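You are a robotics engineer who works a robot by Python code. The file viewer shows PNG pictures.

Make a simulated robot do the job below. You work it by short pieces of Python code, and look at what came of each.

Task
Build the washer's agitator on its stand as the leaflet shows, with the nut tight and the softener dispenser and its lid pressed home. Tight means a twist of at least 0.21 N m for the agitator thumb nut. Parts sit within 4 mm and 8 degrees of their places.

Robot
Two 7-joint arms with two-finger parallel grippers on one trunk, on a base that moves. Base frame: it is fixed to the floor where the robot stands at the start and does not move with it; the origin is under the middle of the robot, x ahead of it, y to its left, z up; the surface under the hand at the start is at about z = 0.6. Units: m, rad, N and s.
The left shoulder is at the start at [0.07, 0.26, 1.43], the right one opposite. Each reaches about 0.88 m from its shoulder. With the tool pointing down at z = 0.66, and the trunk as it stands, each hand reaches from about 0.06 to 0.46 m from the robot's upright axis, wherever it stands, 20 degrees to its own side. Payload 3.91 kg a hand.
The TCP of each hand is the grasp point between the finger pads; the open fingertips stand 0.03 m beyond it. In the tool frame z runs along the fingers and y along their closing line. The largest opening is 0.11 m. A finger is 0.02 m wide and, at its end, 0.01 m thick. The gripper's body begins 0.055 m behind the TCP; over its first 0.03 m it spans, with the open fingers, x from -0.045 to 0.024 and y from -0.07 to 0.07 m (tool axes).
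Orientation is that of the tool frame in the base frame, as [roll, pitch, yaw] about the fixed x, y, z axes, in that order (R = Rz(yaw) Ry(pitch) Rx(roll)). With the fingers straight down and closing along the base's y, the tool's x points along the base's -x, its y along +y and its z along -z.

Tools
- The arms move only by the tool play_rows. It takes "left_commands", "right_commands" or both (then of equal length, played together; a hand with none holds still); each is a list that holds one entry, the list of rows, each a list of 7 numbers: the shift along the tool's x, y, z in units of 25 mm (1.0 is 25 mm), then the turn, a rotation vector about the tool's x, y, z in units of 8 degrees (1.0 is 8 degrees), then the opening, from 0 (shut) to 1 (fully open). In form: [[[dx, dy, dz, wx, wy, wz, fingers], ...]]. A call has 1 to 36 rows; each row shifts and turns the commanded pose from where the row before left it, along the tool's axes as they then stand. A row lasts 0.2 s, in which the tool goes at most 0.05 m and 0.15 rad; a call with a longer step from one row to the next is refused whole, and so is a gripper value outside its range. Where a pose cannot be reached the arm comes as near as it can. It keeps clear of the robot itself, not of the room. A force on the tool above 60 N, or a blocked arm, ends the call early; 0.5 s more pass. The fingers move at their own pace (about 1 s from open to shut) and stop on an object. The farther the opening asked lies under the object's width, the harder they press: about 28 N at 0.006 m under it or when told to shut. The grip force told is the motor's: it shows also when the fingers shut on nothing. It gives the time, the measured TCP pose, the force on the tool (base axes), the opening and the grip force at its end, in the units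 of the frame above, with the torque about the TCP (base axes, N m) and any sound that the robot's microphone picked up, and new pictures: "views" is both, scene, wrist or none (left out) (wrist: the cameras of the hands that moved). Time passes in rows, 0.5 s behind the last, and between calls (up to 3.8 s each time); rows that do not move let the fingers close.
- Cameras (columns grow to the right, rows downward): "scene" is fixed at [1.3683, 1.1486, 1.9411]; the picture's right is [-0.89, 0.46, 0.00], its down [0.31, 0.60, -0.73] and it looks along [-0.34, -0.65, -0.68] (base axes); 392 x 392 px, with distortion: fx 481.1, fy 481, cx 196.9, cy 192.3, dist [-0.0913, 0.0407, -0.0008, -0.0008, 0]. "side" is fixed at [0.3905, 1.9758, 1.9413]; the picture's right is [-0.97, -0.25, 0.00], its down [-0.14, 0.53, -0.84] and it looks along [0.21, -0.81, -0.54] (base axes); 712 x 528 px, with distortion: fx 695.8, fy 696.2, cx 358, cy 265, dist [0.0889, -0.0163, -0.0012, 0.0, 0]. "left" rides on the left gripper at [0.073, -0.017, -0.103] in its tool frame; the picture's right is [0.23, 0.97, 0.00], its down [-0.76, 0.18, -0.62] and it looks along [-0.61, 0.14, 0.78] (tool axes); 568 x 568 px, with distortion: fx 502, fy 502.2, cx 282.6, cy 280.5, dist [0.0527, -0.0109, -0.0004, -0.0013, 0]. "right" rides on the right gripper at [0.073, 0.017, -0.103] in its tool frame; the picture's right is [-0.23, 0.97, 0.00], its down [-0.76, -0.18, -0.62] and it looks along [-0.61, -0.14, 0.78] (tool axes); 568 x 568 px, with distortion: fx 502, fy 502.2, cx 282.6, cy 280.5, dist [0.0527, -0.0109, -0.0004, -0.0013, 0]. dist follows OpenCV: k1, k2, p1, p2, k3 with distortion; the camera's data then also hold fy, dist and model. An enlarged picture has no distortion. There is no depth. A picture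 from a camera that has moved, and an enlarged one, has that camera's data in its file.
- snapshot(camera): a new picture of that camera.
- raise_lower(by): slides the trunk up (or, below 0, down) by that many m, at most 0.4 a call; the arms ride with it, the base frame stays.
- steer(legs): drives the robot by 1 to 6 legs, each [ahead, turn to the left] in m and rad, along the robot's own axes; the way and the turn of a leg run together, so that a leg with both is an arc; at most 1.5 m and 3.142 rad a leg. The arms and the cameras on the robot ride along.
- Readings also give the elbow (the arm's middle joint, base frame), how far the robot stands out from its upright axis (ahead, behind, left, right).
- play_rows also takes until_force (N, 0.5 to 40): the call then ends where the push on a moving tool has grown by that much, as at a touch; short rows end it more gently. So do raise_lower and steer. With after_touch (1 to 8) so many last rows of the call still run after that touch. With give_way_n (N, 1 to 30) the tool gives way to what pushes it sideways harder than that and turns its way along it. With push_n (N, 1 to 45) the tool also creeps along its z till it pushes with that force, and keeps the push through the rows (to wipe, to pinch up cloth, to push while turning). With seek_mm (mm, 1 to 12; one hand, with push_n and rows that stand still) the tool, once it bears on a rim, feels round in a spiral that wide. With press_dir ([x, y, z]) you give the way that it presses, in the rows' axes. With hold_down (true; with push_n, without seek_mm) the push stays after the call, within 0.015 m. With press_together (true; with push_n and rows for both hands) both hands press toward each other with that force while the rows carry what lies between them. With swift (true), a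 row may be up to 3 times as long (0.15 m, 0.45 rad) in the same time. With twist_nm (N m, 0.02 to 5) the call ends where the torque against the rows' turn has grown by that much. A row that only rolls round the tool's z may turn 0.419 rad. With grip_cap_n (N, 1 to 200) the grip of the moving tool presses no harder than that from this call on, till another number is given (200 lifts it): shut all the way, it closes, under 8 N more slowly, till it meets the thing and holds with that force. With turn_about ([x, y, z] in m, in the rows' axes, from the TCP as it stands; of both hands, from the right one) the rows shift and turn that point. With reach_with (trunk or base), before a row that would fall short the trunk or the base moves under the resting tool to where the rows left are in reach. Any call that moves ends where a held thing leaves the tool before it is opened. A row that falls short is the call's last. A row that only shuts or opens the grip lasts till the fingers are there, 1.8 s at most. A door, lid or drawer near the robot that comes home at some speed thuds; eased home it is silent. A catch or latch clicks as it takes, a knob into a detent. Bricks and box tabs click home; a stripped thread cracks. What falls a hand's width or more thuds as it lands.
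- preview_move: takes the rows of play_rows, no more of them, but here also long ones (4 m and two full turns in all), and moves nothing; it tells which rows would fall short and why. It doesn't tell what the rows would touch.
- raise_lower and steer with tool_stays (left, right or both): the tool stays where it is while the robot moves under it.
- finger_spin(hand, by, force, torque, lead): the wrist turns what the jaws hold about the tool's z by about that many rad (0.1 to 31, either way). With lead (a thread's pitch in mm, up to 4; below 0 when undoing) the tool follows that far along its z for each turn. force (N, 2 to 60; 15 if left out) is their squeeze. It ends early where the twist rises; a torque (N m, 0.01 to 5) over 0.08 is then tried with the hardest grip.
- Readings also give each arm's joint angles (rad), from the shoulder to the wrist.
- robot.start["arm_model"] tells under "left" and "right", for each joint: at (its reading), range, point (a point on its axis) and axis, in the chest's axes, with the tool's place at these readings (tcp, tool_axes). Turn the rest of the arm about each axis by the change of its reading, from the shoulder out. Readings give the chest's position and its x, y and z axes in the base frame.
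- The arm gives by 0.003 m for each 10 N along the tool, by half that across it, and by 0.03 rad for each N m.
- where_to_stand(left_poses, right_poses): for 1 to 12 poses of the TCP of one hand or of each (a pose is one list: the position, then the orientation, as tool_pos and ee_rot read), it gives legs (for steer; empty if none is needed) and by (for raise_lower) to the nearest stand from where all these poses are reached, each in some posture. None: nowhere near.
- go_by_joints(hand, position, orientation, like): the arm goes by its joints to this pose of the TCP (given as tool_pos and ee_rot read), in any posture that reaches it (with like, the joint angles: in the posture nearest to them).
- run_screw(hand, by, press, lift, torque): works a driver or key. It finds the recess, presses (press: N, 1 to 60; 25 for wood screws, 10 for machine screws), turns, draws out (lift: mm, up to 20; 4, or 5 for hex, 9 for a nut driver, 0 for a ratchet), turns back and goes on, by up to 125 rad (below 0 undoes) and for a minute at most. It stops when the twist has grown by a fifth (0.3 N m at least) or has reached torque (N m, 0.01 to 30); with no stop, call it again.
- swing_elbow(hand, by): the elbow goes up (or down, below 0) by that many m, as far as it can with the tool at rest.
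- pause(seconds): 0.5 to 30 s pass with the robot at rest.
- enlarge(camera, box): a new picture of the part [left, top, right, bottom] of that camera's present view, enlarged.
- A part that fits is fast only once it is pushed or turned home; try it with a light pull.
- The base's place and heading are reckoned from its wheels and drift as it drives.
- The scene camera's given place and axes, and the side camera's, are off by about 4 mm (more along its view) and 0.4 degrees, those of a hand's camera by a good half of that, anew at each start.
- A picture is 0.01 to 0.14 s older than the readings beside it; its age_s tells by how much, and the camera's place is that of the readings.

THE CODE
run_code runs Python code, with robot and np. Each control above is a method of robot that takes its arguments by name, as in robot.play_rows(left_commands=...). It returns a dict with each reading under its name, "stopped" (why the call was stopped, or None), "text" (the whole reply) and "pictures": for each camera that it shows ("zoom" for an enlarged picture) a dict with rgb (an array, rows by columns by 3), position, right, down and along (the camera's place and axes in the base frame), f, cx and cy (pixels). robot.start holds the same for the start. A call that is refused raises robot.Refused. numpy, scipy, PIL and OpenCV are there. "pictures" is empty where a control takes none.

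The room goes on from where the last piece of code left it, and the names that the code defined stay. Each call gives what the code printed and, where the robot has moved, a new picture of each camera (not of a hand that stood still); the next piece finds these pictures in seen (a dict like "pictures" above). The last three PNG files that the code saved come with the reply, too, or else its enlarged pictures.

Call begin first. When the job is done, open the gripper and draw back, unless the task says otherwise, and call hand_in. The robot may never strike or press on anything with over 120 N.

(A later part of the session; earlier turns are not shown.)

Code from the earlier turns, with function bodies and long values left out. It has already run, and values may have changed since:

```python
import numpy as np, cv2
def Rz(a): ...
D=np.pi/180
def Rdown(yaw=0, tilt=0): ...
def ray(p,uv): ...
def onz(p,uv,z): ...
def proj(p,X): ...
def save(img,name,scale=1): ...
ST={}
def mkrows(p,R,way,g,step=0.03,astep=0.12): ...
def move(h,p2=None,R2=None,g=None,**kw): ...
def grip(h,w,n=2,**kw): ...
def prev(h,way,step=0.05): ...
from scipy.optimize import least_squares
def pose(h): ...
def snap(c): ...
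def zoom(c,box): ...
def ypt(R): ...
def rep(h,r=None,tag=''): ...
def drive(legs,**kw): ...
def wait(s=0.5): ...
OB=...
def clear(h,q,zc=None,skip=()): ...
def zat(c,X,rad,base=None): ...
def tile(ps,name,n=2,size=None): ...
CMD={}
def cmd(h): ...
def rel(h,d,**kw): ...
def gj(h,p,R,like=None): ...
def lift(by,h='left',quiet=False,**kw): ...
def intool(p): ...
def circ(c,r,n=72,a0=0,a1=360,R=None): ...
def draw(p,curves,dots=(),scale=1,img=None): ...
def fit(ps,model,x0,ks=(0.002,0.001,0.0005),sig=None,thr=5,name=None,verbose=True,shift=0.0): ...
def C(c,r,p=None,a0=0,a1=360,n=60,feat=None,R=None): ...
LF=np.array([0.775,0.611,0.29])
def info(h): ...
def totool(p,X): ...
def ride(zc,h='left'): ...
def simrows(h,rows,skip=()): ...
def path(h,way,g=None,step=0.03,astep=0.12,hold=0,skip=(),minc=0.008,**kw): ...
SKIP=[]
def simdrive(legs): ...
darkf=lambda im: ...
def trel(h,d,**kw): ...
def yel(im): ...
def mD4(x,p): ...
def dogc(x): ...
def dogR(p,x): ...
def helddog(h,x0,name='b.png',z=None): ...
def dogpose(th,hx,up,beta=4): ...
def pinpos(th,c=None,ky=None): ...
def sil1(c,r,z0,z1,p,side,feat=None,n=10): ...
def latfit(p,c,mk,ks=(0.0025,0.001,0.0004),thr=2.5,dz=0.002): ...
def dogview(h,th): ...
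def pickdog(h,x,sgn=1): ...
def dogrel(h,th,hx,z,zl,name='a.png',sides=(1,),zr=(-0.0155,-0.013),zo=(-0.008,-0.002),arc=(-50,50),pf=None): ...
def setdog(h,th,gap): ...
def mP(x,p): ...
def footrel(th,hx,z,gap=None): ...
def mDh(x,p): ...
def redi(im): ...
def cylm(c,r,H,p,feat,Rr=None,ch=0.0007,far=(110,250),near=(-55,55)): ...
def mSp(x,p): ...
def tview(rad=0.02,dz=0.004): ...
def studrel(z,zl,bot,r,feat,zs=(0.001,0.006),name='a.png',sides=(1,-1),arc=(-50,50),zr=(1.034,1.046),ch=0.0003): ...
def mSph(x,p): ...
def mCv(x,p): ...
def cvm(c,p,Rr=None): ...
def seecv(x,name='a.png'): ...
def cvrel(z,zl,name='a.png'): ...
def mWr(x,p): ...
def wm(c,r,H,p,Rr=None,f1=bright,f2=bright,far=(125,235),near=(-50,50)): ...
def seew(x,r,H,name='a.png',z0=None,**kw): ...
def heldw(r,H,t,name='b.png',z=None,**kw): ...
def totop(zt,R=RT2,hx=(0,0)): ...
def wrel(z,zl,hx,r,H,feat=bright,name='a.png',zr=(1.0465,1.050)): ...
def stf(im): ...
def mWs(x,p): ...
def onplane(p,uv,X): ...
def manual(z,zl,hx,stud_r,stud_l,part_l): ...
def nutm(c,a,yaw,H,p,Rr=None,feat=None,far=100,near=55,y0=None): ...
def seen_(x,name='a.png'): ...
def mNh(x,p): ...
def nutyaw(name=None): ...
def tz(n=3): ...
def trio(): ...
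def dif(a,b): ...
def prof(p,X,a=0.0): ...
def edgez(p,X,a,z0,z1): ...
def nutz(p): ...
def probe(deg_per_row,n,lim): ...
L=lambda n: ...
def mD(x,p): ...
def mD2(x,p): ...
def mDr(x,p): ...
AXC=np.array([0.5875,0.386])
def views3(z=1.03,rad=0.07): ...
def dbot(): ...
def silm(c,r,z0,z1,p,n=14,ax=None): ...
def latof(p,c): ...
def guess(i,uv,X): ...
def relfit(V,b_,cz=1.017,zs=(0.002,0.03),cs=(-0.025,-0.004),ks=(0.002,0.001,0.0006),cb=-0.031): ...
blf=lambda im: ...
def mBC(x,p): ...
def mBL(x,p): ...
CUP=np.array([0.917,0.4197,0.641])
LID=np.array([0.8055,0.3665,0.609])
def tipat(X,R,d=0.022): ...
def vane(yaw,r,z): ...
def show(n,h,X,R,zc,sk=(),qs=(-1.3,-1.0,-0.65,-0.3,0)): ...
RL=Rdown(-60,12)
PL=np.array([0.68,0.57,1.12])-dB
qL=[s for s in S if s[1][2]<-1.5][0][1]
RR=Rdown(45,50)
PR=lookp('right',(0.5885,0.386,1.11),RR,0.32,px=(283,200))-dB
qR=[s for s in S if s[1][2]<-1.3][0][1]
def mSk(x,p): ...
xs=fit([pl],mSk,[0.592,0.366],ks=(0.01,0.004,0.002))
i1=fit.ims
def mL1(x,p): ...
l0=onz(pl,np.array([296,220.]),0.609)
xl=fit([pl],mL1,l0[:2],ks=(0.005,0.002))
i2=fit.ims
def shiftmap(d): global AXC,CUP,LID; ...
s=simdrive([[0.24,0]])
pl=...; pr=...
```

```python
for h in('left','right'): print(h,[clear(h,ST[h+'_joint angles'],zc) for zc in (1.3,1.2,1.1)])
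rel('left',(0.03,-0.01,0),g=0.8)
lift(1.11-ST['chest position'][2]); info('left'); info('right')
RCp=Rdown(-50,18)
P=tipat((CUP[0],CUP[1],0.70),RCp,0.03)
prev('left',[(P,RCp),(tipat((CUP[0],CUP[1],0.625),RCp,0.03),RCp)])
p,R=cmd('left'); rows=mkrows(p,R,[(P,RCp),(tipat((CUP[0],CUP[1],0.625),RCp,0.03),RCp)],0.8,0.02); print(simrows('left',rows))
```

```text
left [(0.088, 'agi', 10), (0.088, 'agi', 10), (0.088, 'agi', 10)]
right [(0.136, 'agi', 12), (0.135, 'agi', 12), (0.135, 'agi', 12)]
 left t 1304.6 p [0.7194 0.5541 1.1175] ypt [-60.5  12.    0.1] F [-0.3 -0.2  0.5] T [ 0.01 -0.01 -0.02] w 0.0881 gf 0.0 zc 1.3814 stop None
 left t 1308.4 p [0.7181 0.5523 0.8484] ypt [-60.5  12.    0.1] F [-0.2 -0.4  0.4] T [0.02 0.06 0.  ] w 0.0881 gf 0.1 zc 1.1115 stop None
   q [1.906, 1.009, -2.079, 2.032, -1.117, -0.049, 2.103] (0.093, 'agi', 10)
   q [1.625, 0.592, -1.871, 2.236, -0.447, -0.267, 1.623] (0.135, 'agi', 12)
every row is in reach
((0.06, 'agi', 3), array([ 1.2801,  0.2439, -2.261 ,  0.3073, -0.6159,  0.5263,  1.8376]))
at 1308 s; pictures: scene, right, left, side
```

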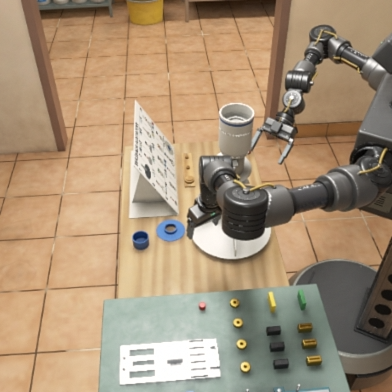

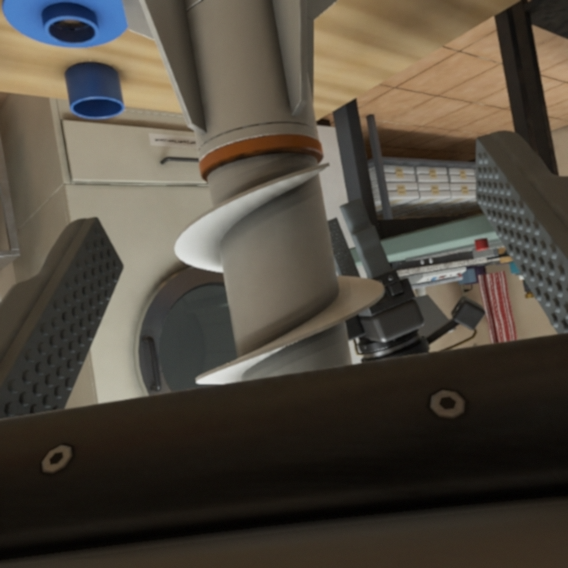

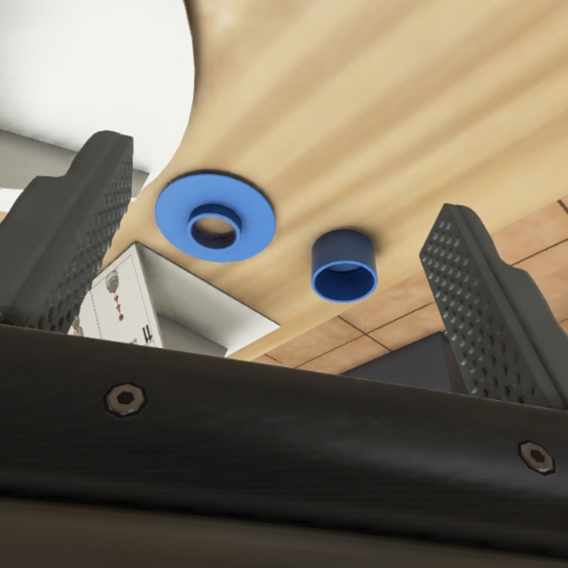

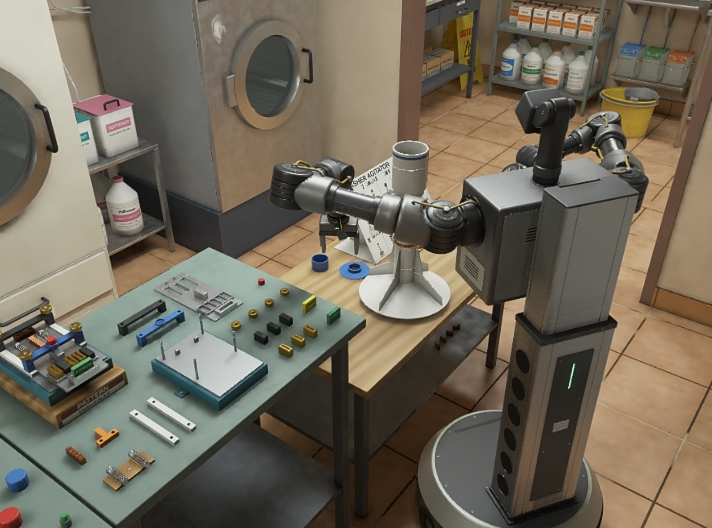

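```python
ride(1.045,'left'); info('right')
PC=[zat('left',CUP+[0,0,-0.02],0.06)]
move('left',(0.82,0.49,0.77),Rdown(-52,16),step=0.02); info('left'); wait(0.5)
PC.append(zat('left',CUP+[0,0,-0.02],0.05))
move('left',tipat((CUP[0],CUP[1]-0.003,0.675),RCp,0.03)-RCp[:,2]*0.01*0,RCp,step=0.015); info('left'); wait(0.5)
PC.append(zat('left',CUP+[0,0,-0.02],0.05))
def mBC(x,p):
    c=np.array([x[0],x[1],x[2]])
    return [C(c,x[3],p,100,260,n=30,feat=blf),silm(c,x[3],-0.032,-0.005,p,n=8)+(blf,),C(np.array([x[0],x[1],x[4]]),x[3],p,-60,60,n=16,feat=blf),C(c,x[3],p,-60,60,n=16,feat=darkf)]
xc=fit(PC,mBC,[CUP[0],CUP[1]-0.004,0.64,0.029,0.601],ks=(0.004,0.002,0.001,0.0006),shift=0.0005,sig=[1,1,0.01,1,0.01],name='a.png')
```

```text
left t 1310.0 p [0.719  0.554  0.8485] ypt [-60.5  12.1   0.1] F [-0.  -0.2 -0.2] T [0.   0.02 0.02] w 0.0881 gf 0.1 zc 1.0457 stop None
   q [2.061, 1.011, -2.037, 2.054, -1.237, 0.089, 2.142] (0.093, 'agi', 10)
   q [1.628, 0.59, -1.874, 2.238, -0.445, -0.267, 1.625] (0.135, 'agi', 10)
 left t 1312.1 p [0.8194 0.4936 0.7683] ypt [-51.7  15.7  -0.1] F [-0.2 -0.1 -0.5] T [-0.02  0.   -0.02] w 0.0881 gf 0.1 zc 1.0447 stop None
   q [1.801, 0.822, -2.054, 1.58, -1.005, 0.033, 2.032] (0.121, 'tok', 3)
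 left t 1315.3 p [0.917  0.4025 0.7038] ypt [-50.4  18.   -0.1] F [ 0.3 -0.2  1.1] T [ 0.02  0.01 -0.01] w 0.0881 gf 0.1 zc 1.0424 stop None
   q [1.573, 0.433, -2.117, 0.785, -0.84, 0.314, 1.831] (0.089, 'leaf', 10)
fit [0.92748, 0.39204, 0.64024, 0.02998, 0.60175] n 203 med 0.042 mm inl 0.99 shifts [[0.4, 0.7], [-0.3, -0.9], [-0.0, 0.1]]
at 1316 s; pictures: scene, right, left, side, a.png
```

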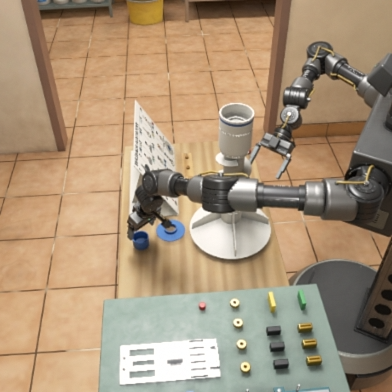

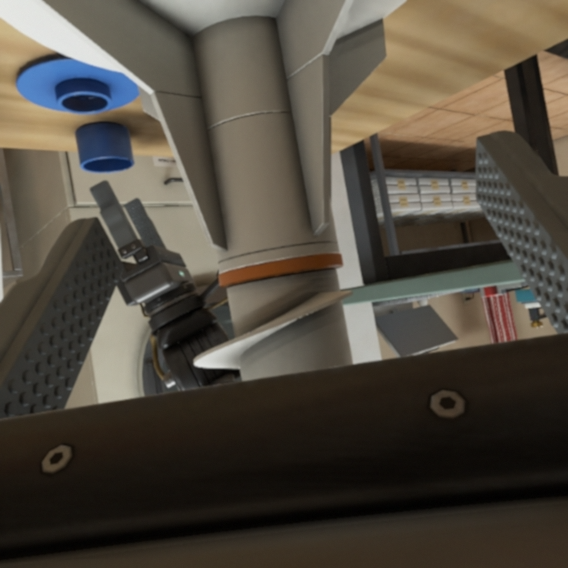

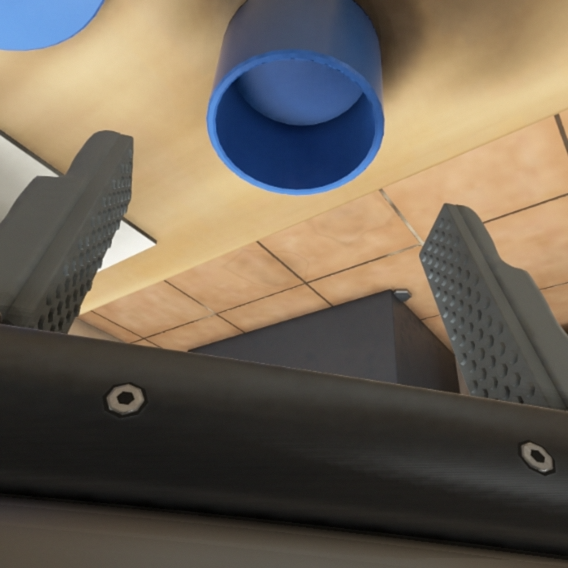

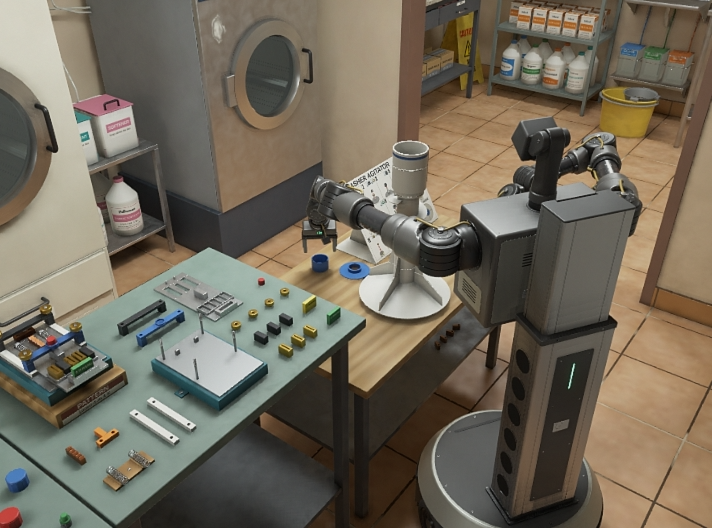

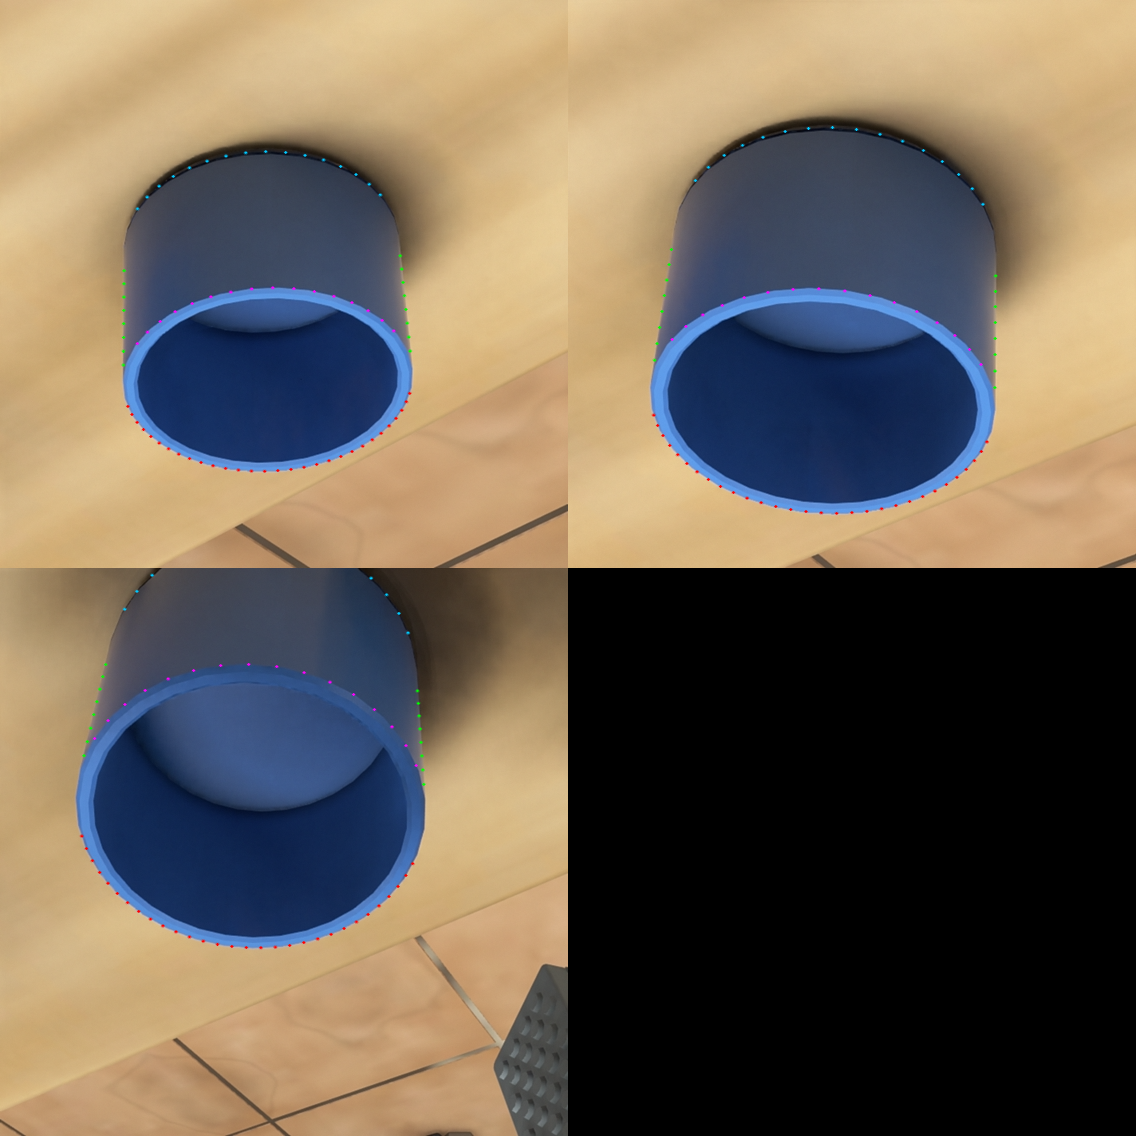

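```python
CUP=np.array([0.9275,0.3920,0.6402])
z=zoom('left',[0,110,230,340]); zi=intool(z)
def onx(p,uv,x):
    d=ray(p,np.array(uv,float)); o=p['position']; return o+d*(x-o[0])/d[0]
pts=[]
for zz in np.arange(0.03,-0.051,-0.01):
    for t in (0,0.005,0.01,0.015,0.02): pts.append([0.01,-0.044-t,zz])
save(draw(zi,[pts]),'a.png',1.5)
Pg=tipat((CUP[0],CUP[1],0.6402-0.013),RCp,0.03)+Rz(-50*D)@np.array([0.0018,0,0])
move('left',Pg+[0,0,0.025],RCp,g=0.075/0.11,step=0.01); wait(0.5); info('left')
p=zat('left',CUP+[0,0,-0.015],0.06)
x=fit([p],lambda x,p:mBC([x[0],x[1],x[2],0.03,x[2]-0.0385],p),CUP,ks=(0.002,0.001,0.0006),sig=[1,1,0.001],name='b.png')
print('cup rel TCP',Rz(50*D)@(x-p['tp']),'wanted',Rz(50*D)@(CUP-Pg))
```

```text
left t 1316.7 p [0.9231 0.3987 0.6811] ypt [-49.9  17.9  -0.1] F [ 0.2 -0.6  0.2] T [-0.01 -0.02  0.03] w 0.0752 gf 0.1 zc 1.0424 stop None
   q [1.511, 0.377, -2.136, 0.651, -0.808, 0.365, 1.808] (0.085, 'leaf', 10)
fit [0.92613, 0.39327, 0.64092] n 55 med 0.050 mm inl 1.00
cup rel TCP [ 0.0077 -0.0018 -0.0407] wanted [ 0.0075 -0.     -0.0155]
at 1317 s; pictures: scene, left, side, a.png, b.png
```

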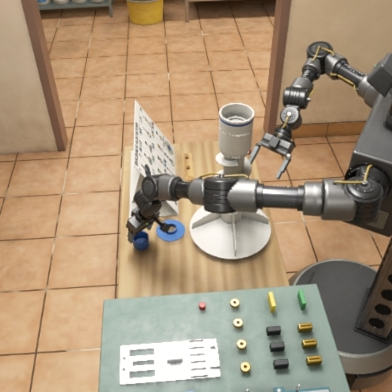

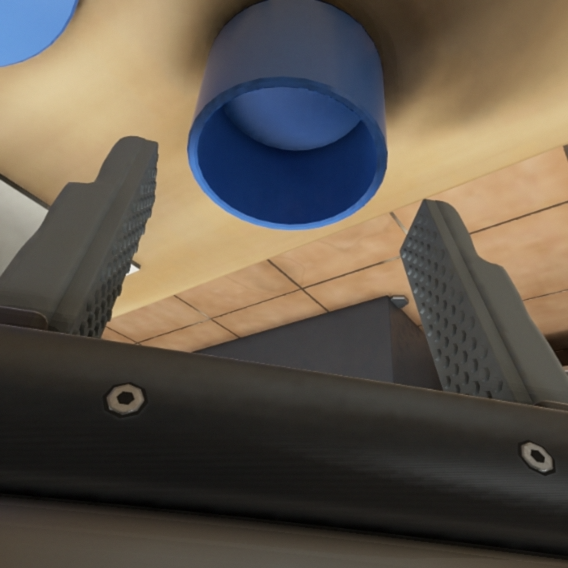

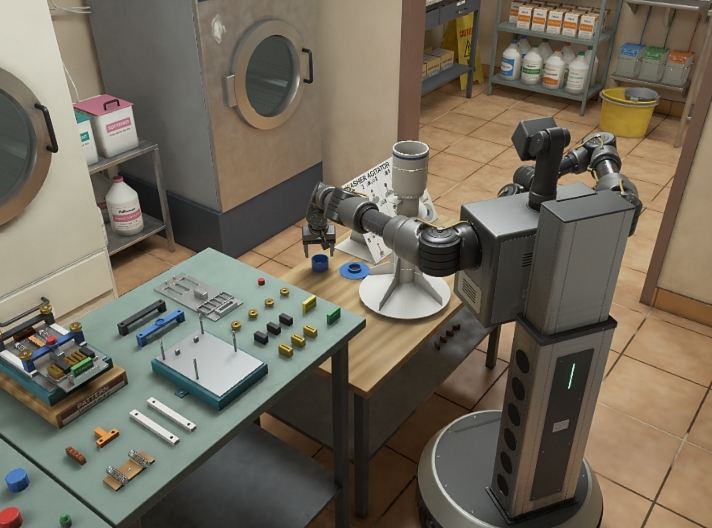

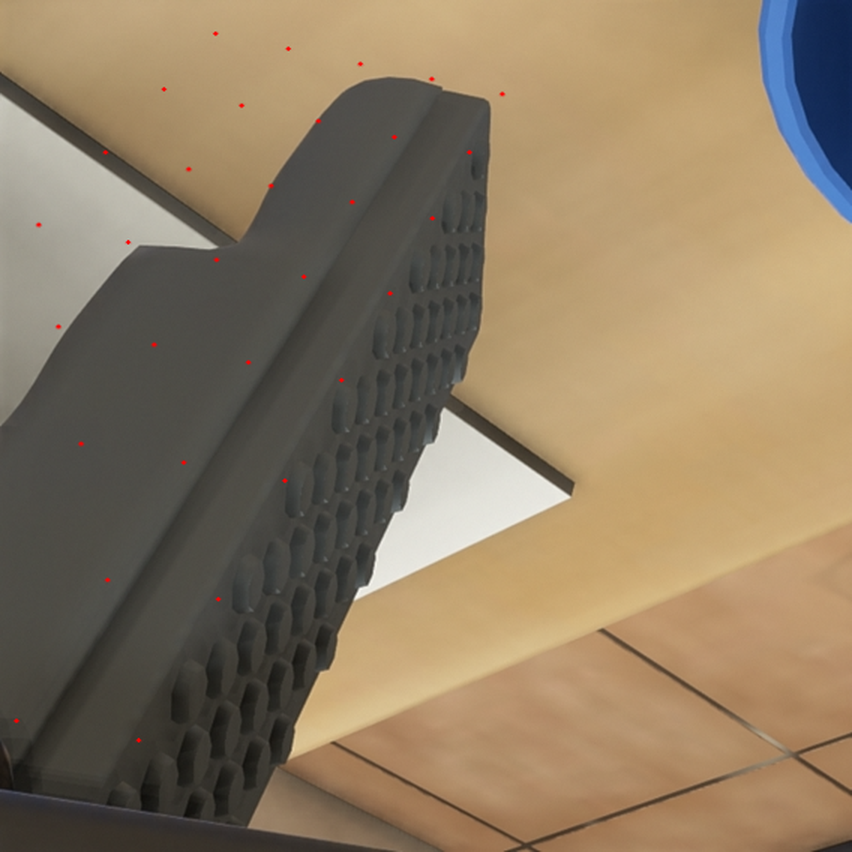

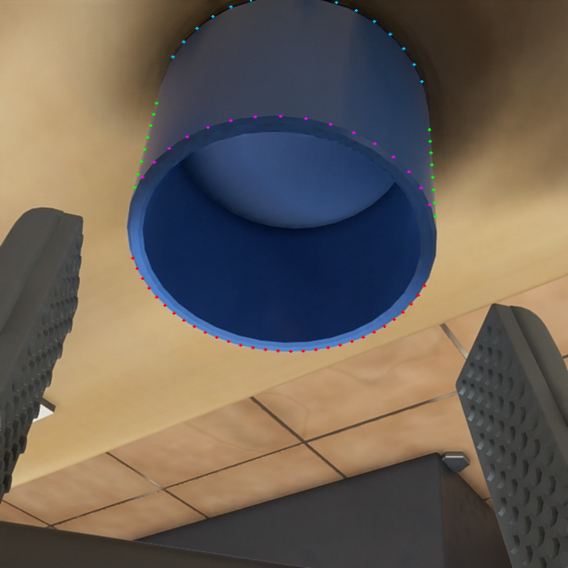

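```python
trel('left',(0,-0.0014,0))
r=rel('left',(0,0,-0.0265),step=0.004,until_force=3); wait(0.5)
p=zat('left',CUP+[0,0,-0.015],0.06)
mBC1=lambda x,p:[m for i,m in enumerate(mBC([x[0],x[1],x[2],0.03,x[2]-0.0385],p)) if i!=1]
x=fit([p],mBC1,CUP,ks=(0.002,0.001,0.0006),sig=[1,1,0.001],name='b.png')
d=Rz(50*D)@(x-p['tp']); print('cup rel TCP',d)
if not r['stopped'] and abs(d[1])<0.002:
    grip('left',0.052,6)
    rel('left',(0,0,0.03),step=0.006); r=wait(0.6); rep('left',r)
    P,R=pose('left'); c0=P+Rz(-50*D)@[d[0],0,d[2]]
    p=zat('left',c0+[0,0,-0.015],0.06)
    x=fit([p],mBC1,c0,ks=(0.002,0.001,0.0006),sig=[1,1,0.002],name='a.png'); CT=totool(p,x); print('in tool',CT,Rz(50*D)@(x-p['tp']))
    RCUP=p['tR'].copy(); print(ypt(RCUP))
```

```text
left t 1317.8 p [0.9219 0.399  0.6815] ypt [-49.9  17.9  -0. ] F [-1.  -0.3 -0.1] T [0.   0.02 0.01] w 0.0752 gf 0.0 zc 1.0424 stop None
 left t 1319.6 p [0.9212 0.3972 0.655 ] ypt [-50.   17.9  -0. ] F [-1.  -0.1 -0.4] T [ 0.02 -0.    0.  ] w 0.0752 gf 0.1 zc 1.0424 stop None
fit [0.92761, 0.39209, 0.64031] n 45 med 0.060 mm inl 1.00
cup rel TCP [ 0.007   0.0007 -0.0145]
 left t 1321.8 p [0.9207 0.3964 0.654 ] ypt [-49.6  18.   -0.1] F [0.1 0.4 0.5] T [ 0.   -0.01  0.01] w 0.0574 gf 27.5 zc 1.0424 stop None
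   > left_mean force: [0.12, 0.06, 0.39]
   > right_mean force: [0.18, -0.2, -0.06]
 left t 1323.2 p [0.9207 0.397  0.6849] ypt [-49.6  18.1  -0.1] F [-0.4 -0.2  0.2] T [-0.   -0.02  0.  ] w 0.0574 gf 27.2 zc 1.0424 stop None
 left t 1323.8 p [0.9207 0.3969 0.6845] ypt [-49.7  17.9  -0.1] F [ 0.4 -0.3 -0.2] T [-0.03 -0.03 -0.02] w 0.0574 gf 27.0 zc 1.0424 stop None
   > left_mean force: [-0.23, 0.03, -0.37]
   > right_mean force: [-0.2, -0.03, -0.1]
fit [0.92582, 0.3929, 0.67103] n 47 med 0.053 mm inl 0.96
in tool [-0.0022  0.0001  0.0159] [ 0.007   0.     -0.0145]
[-49.6803  18.0343  -0.1525]
at 1324 s; pictures: scene, left, side, b.png, a.png
```

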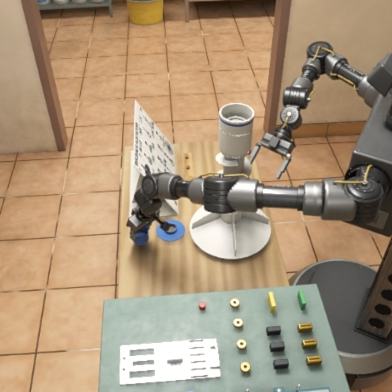

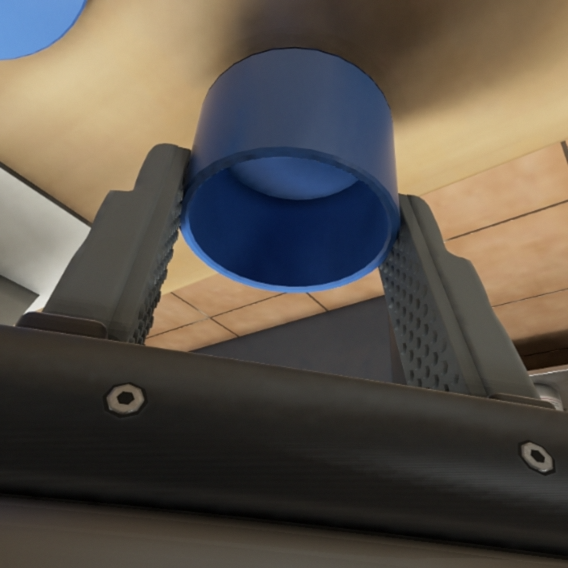

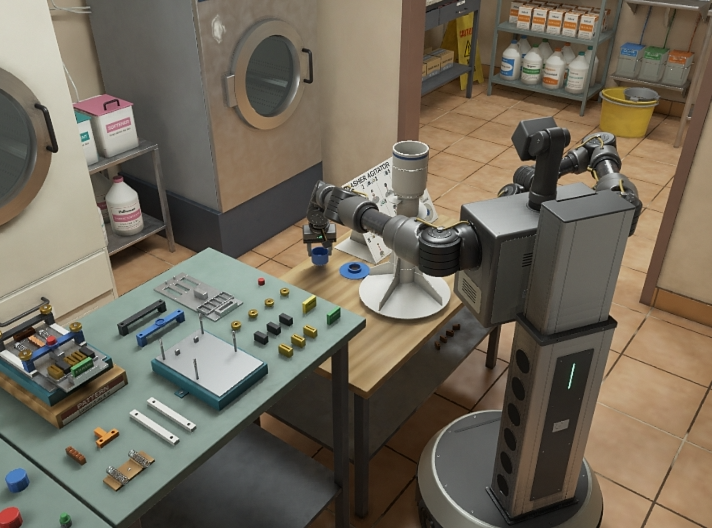

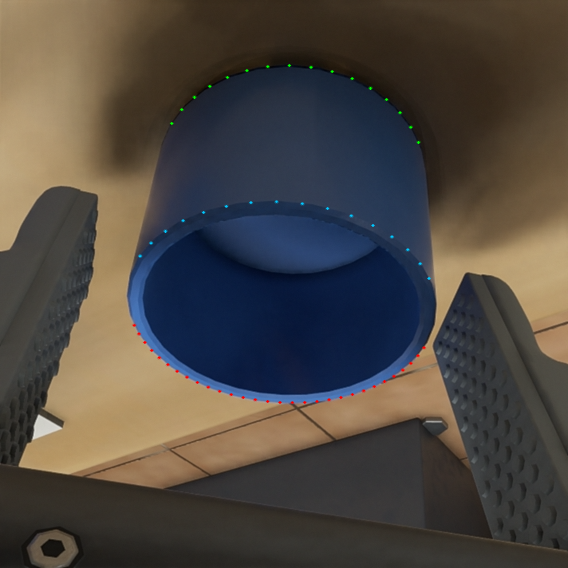

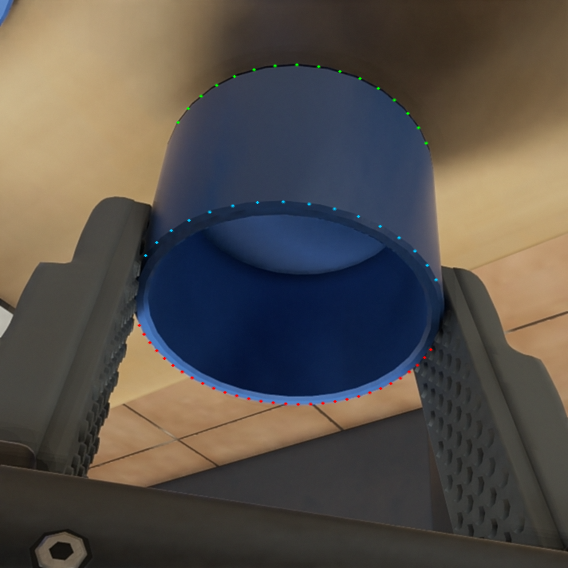

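```python
path('left',[((0.89,0.43,0.74),RCp),((0.82,0.49,0.78),Rdown(-55,18)),((0.74,0.53,0.84),Rdown(-62,18))],step=0.02); info('left')
lift(1.42-ST['chest position'][2]); info('left')
RT=Rdown(-72,18)
def tcp_for_cup(c,R): return np.array(c)-R@CT
way=[((0.67,0.45,1.215),Rdown(-68,18)),(tcp_for_cup((AXC[0],AXC[1],1.195),RT),RT),(tcp_for_cup((AXC[0],AXC[1],1.121),RT),RT)]
prev('left',way)
p,R=cmd('left'); print(simrows('left',mkrows(p,R,way,0.5,0.02),('agi',)))
```

```text
left t 1327.4 p [0.7389 0.5298 0.8405] ypt [-61.6  18.3   0.1] F [0.4 0.1 0.5] T [ 0.02 -0.    0.  ] w 0.0574 gf 27.5 zc 1.046 stop None
   q [1.983, 1.021, -1.99, 2.004, -1.143, 0.014, 2.07] (0.087, 'agi', 10)
 left t 1332.6 p [0.7387 0.5309 1.2139] ypt [-61.6  18.2   0.1] F [ 0.2  0.2 -0.5] T [ 0.02 -0.04  0.02] w 0.0574 gf 27.0 zc 1.4186 stop None
   q [2.0, 1.018, -2.011, 2.004, -1.134, 0.021, 2.072] (0.176, 'agi', 10)
every row is in reach
((0.376, 'agi3', 13), array([ 1.7637,  0.5183, -1.9768,  2.1339, -1.0254, -0.2674,  2.4623]))
at 1333 s; pictures: scene, right, left, side
```

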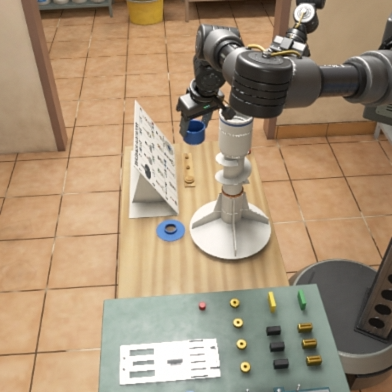

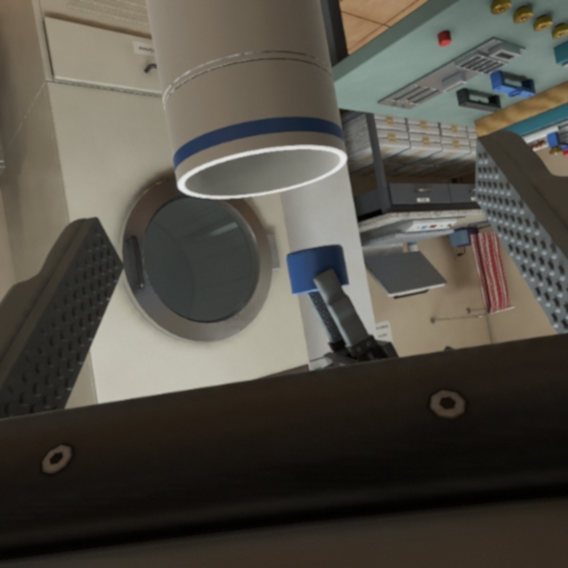

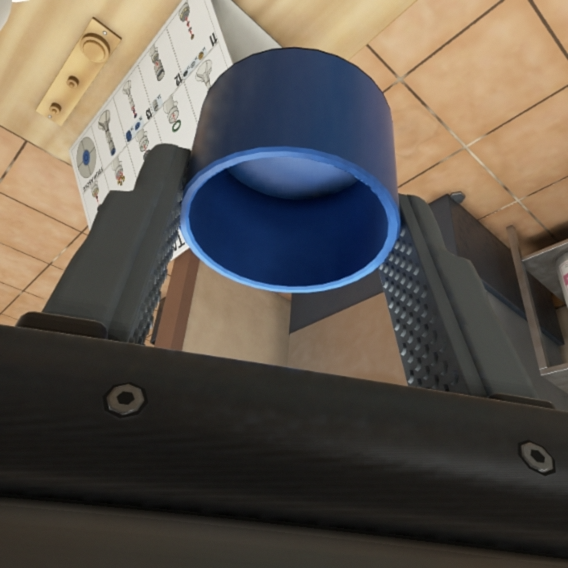

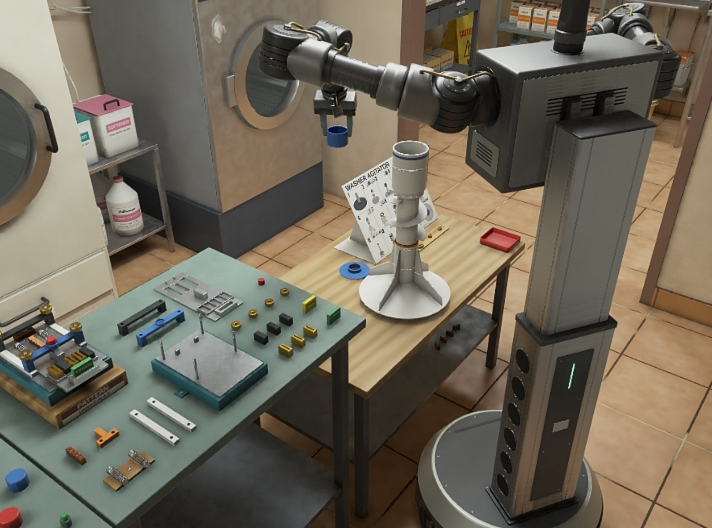

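```python
SKIP[:]=['agi']
path('left',way[:2],step=0.015); wait(0.5); info('left')
def cuppos():
    P,R=pose('left'); return P+R@CT
DTOP=np.array([AXC[0],AXC[1],1.1276])
pl=snap('left'); pr=zat('right',DTOP+[0,0,0.02],0.07)
c=cuppos(); print(c)
tile([draw(q,[circ(DTOP,0.0516),circ(c,0.03),circ(c-[0,0,0.039],0.03)]) for q in (pl,pr)],'a.png')
```

```text
left t 1336.2 p [0.5889 0.3749 1.2112] ypt [-71.7  17.8  -0. ] F [ 1.  -1.   0.1] T [-0.03 -0.02  0.  ] w 0.0574 gf 27.1 zc 1.4158 stop None
   q [1.932, 0.534, -1.895, 2.185, -1.108, -0.086, 2.553] (0.129, 'agi', 11)
[0.5913 0.3685 1.1966]
at 1337 s; pictures: scene, left, side, a.png
```

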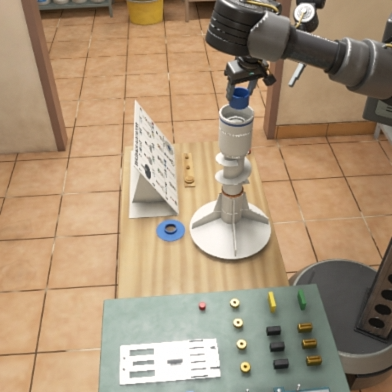

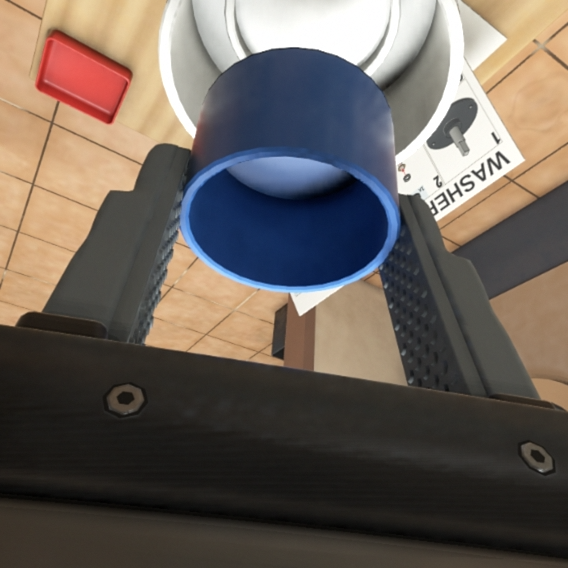

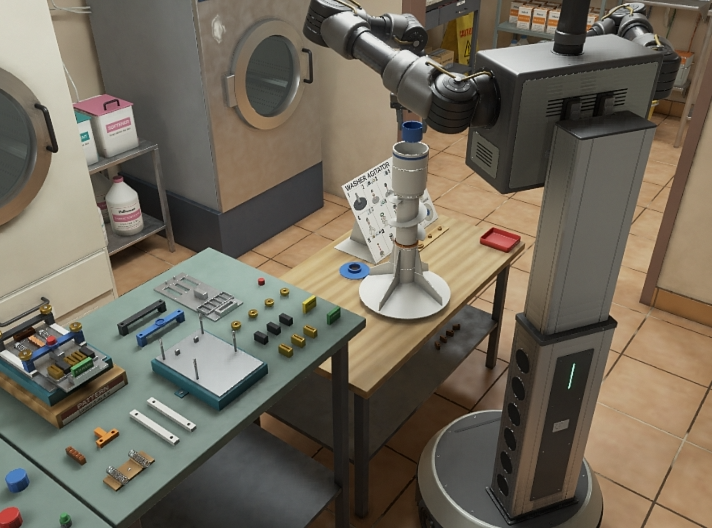

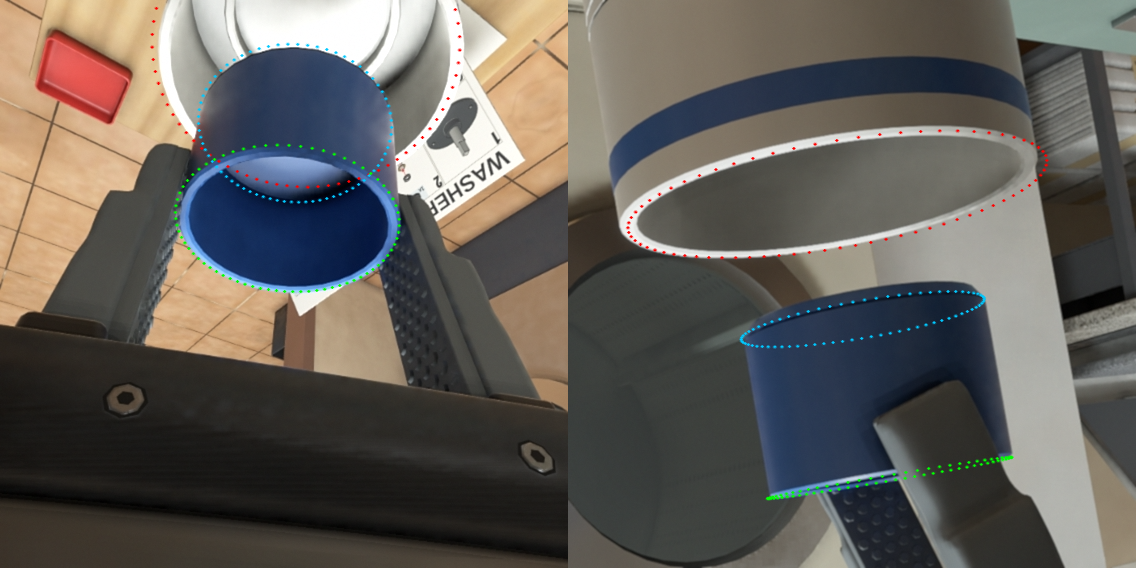

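```python
rel('left',(0.002,-0.001,-0.025),step=0.005,until_force=3); wait(0.5)
OF2={}
def cupfit(ks=(0.004,0.002,0.001,0.0006),cams=('right','left','side','scene'),cz=(-0.034,-0.018)):
    c=cuppos(); rows=[]; ims=[]
    for n in cams:
        p=snap('left') if n=='left' else zat(n,DTOP+[0,0,0.01]+(OF2.get((n,'w'),np.zeros(3))),{'right':0.07,'side':0.1,'scene':0.085}[n])
        l,d=latof(p,DTOP)
        if n=='left':
            def m1(x,p):
                cc=DTOP+l*x[0]+d*x[1]+[0,0,x[2]]
                return [C(cc,0.0516,p,60,125,n=14),C(cc,0.0516,p,-125,-60,n=14)]
            x1=fit([p],m1,OF2.get((n,1),[0,0,0]),ks=ks,thr=2,sig=[1,0.003,0.001],verbose=False); OF2[(n,1)]=x1
            cc=p['tp']+p['tR']@CT
            e=(cc-DTOP-l*x1[0])@l; print(n,np.round(l[:2],2),'rim',np.round(x1*1e3,1),'off %.2f'%(e*1e3),'along %.2f'%(((cc-DTOP)@d-x1[1])*1e3))
            ims.append(draw(p,[m[0] for m in m1(x1,p)]))
        else:
            def m1(x,p):
                cc=DTOP+l*x[0]+[0,0,x[1]]
                return [silm(cc,0.0516+x[2],-0.04,-0.003,p),C(cc+[0,0,-0.0075],0.0516+x[2],p,-60,60,n=20,feat=lambda im:-blf(im))]
            x1=fit([p],lambda x,p:m1(x,p)[:1],OF2.get((n,1),[0,0,0]),ks=ks,thr=2,sig=[1,0.0005,0.0005],verbose=False); OF2[(n,1)]=x1
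            def m2(x,p):
                cc=c+l*x[0]+[0,0,x[1]]
                return [silm(cc,0.03+x[2],cz[0],cz[1],p)+(blf,)]
            x2=fit([p],m2,OF2.get((n,2),x1*[1,1,0]),ks=ks,thr=2,sig=[1,0.0005,0.0005],verbose=False); OF2[(n,2)]=x2
            e=(c-DTOP)@l+x2[0]-x1[0]; print(n,np.round(l[:2],2),'rim',np.round(x1*1e3,1),'cup',np.round(x2*1e3,1),'off %.2f'%(e*1e3))
            ims.append(draw(p,[m[0] for m in m1(x1,p)[:1]+m2(x2,p)]))
        rows.append((l[:2],e))
    A=np.array([r[0] for r in rows]); y=np.array([r[1] for r in rows])
    e=np.linalg.lstsq(A,y,rcond=None)[0]; print('cup - disp',np.round(e*1e3,2),'res',np.round((A@e-y)*1e3,2),'cup top z',round(c[2],4))
    cupfit.ims=ims
    return e
e=cupfit(cams=('right','left')); tile(cupfit.ims,'a.png')
s1=zat('side',DTOP+[0,0,0.01],0.12); s2=zat('scene',DTOP+[0,0,0.01],0.12)
save(draw(s1,[circ(DTOP,0.0516)]),'b.png'); save(draw(s2,[circ(DTOP,0.0516)]),'c.png')
```

```text
left t 1338.3 p [0.593  0.3736 1.1866] ypt [-71.7  17.8  -0.1] F [ 0.9  0.7 -0.2] T [-0.03 -0.01 -0.01] w 0.0574 gf 27.5 zc 1.4181 stop None
right [-0.6  0.8] rim [-2.  0. -0.] cup [ 1.   0.  -0.2] off 0.48
left [0.88 0.47] rim [-0.3  6.4 -5.8] off 0.43 along -2.88
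cup - disp [0.12 0.69] res [-0.  0.] cup top z 1.1725
at 1339 s; pictures: scene, left, side, a.png, b.png, c.png
```

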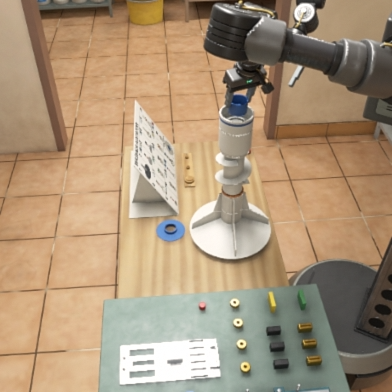

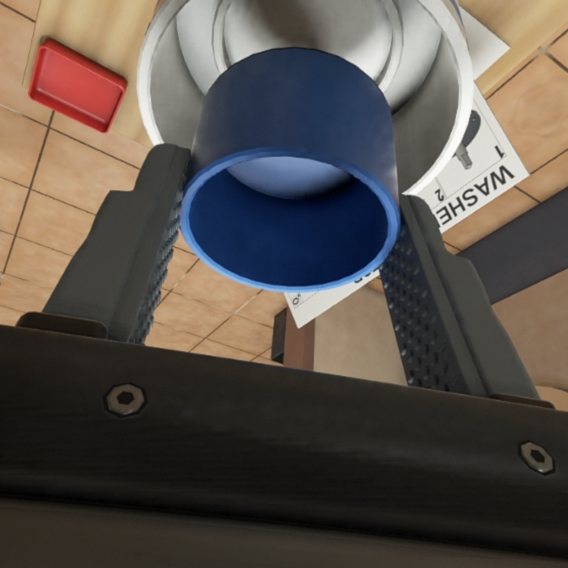

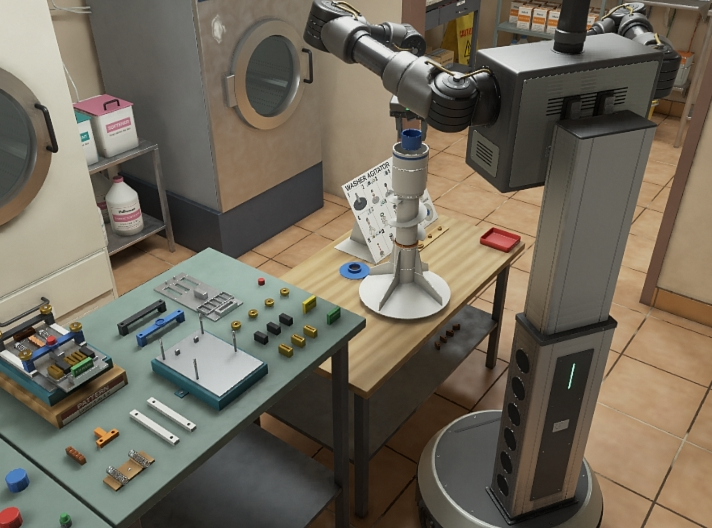

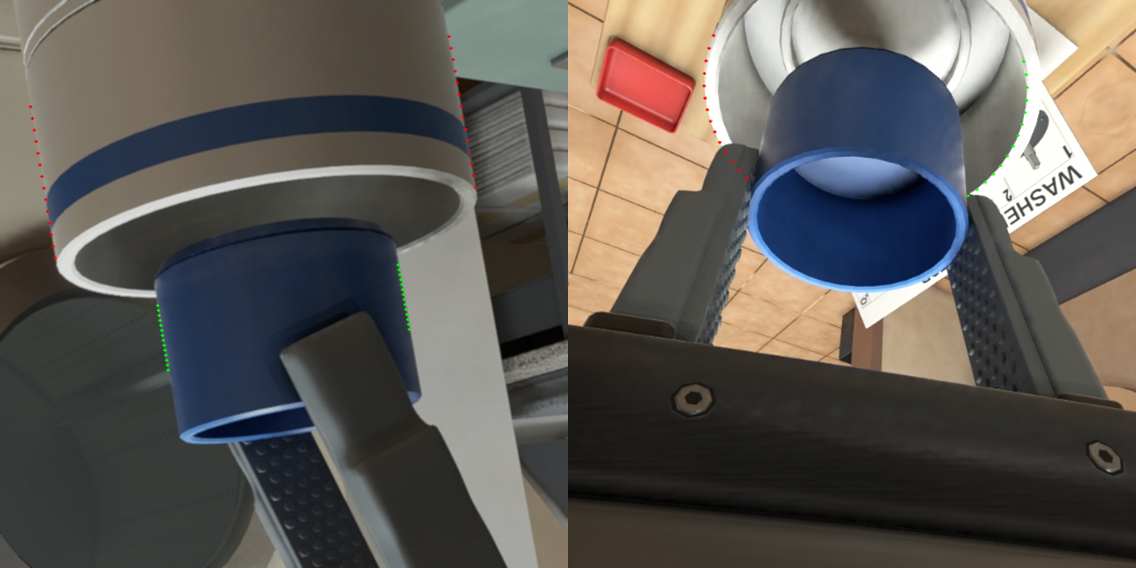

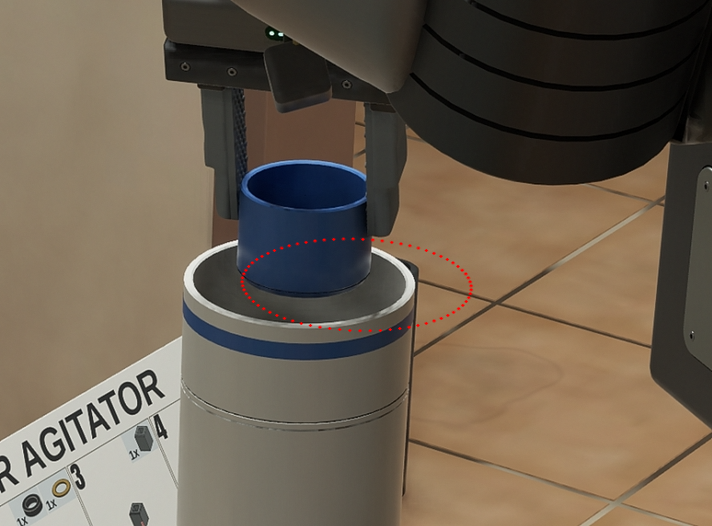

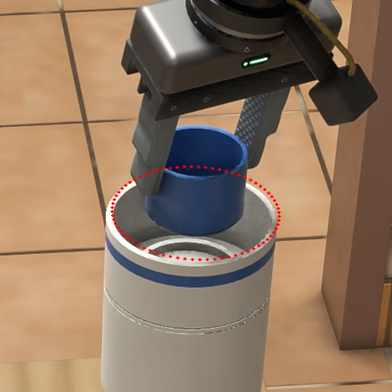

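```python
r=rel('left',(0,0,-0.034),step=0.004,until_force=3); wait(0.5)
OF3={'right':np.array([-0.002,0.0]),'side':None,'scene':None}
def gs(p,uv,X):
    l,d=latof(p,X); f=lambda x:proj(p,np.array(X)+l*x[0]+[0,0,x[1]])-uv
    return least_squares(f,[0,0]).x
OF3['side']=gs(s1,np.array([299,283.]),DTOP); OF3['scene']=gs(s2,np.array([190,217.]),DTOP); print(OF3)
def rimfit(cams=('right','side','scene'),ks=(0.002,0.001,0.0006)):
    c=cuppos(); rows=[]; ims=[]
    for n in cams:
        p0=snap(n); l,d=latof(p0,DTOP); o=OF3[n]
        p=zat(n,DTOP+l*o[0]+[0,0,o[1]],{'right':0.065,'side':0.075,'scene':0.07}[n],base=p0)
        def m1(x,p):
            cc=DTOP+l*x[0]+[0,0,x[1]]
            return [silm(cc,0.0516+x[2],-0.035,-0.003,p),C(cc+[0,0,-0.0005],0.0516+x[2],p,-60,60,n=20,feat=darkf)]
        x1=fit([p],m1,[o[0],o[1],0],ks=ks,thr=2,sig=[1,1,0.0005],verbose=False); OF3[n]=x1[:2]
        def m2(x,p):
            cc=c+l*x[0]+[0,0,x[1]]
            return [C(cc,0.03+x[2],p,95,265,n=30,feat=blf),C(cc,0.03+x[2],p,-50,50,n=14,feat=darkf)]
        x2=fit([p],m2,OF3.get((n,2),[x1[0]+(0.003 if n=='right' else 0),x1[1],0]),ks=ks,thr=2,sig=[1,1,0.0003],verbose=False); OF3[(n,2)]=x2
        e=(c-DTOP)@l+x2[0]-x1[0]; print(n,np.round(l[:2],2),'rim',np.round(x1*1e3,1),'cup',np.round(x2*1e3,1),'off %.2f'%(e*1e3),'dz %.1f'%((c[2]+x2[1]-DTOP[2]-x1[1])*1e3))
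        ims.append(draw(p,[m[0] for m in m1(x1,p)+m2(x2,p)])); rows.append((l[:2],e))
    A=np.array([r[0] for r in rows]); y=np.array([r[1] for r in rows])
    e=np.linalg.lstsq(A,y,rcond=None)[0]; print('cup - disp',np.round(e*1e3,2),'res',np.round((A@e-y)*1e3,2),'cup top',np.round(c,4))
    for im,nm in zip(ims,'abc'): save(im,nm+'.png',1.5 if im.shape[0]<400 else 1)
    return e
e=rimfit()
```

```text
left t 1341.0 p [0.5927 0.3739 1.1512] ypt [-71.7  17.8  -0. ] F [ 0.9  0.7 -0.1] T [0.03 0.01 0.04] w 0.0574 gf 27.0 zc 1.4181 stop None
{'right': array([-0.002,  0.   ]), 'side': array([ 0.0257, -0.0009]), 'scene': array([ 0.0029, -0.0042])}
right [-0.6  0.8] rim [-2.  -0.8 -0. ] cup [0.4 0.4 0.2] off 0.44 dz 10.4
side [0.85 0.53] rim [25.7  0.9  0.5] cup [23.7  1.5 -0.4] off -1.01 dz 9.8
scene [ 0.98 -0.18] rim [ 2.1 -3.8  1.3] cup [-0.9 -2.6  0.7] off -0.94 dz 10.4
cup - disp [-1.02 -0.24] res [-0.02  0.02 -0.03] cup top [0.5948 0.3674 1.1368]
at 1342 s; pictures: scene, left, side, a.png, b.png, c.png
```

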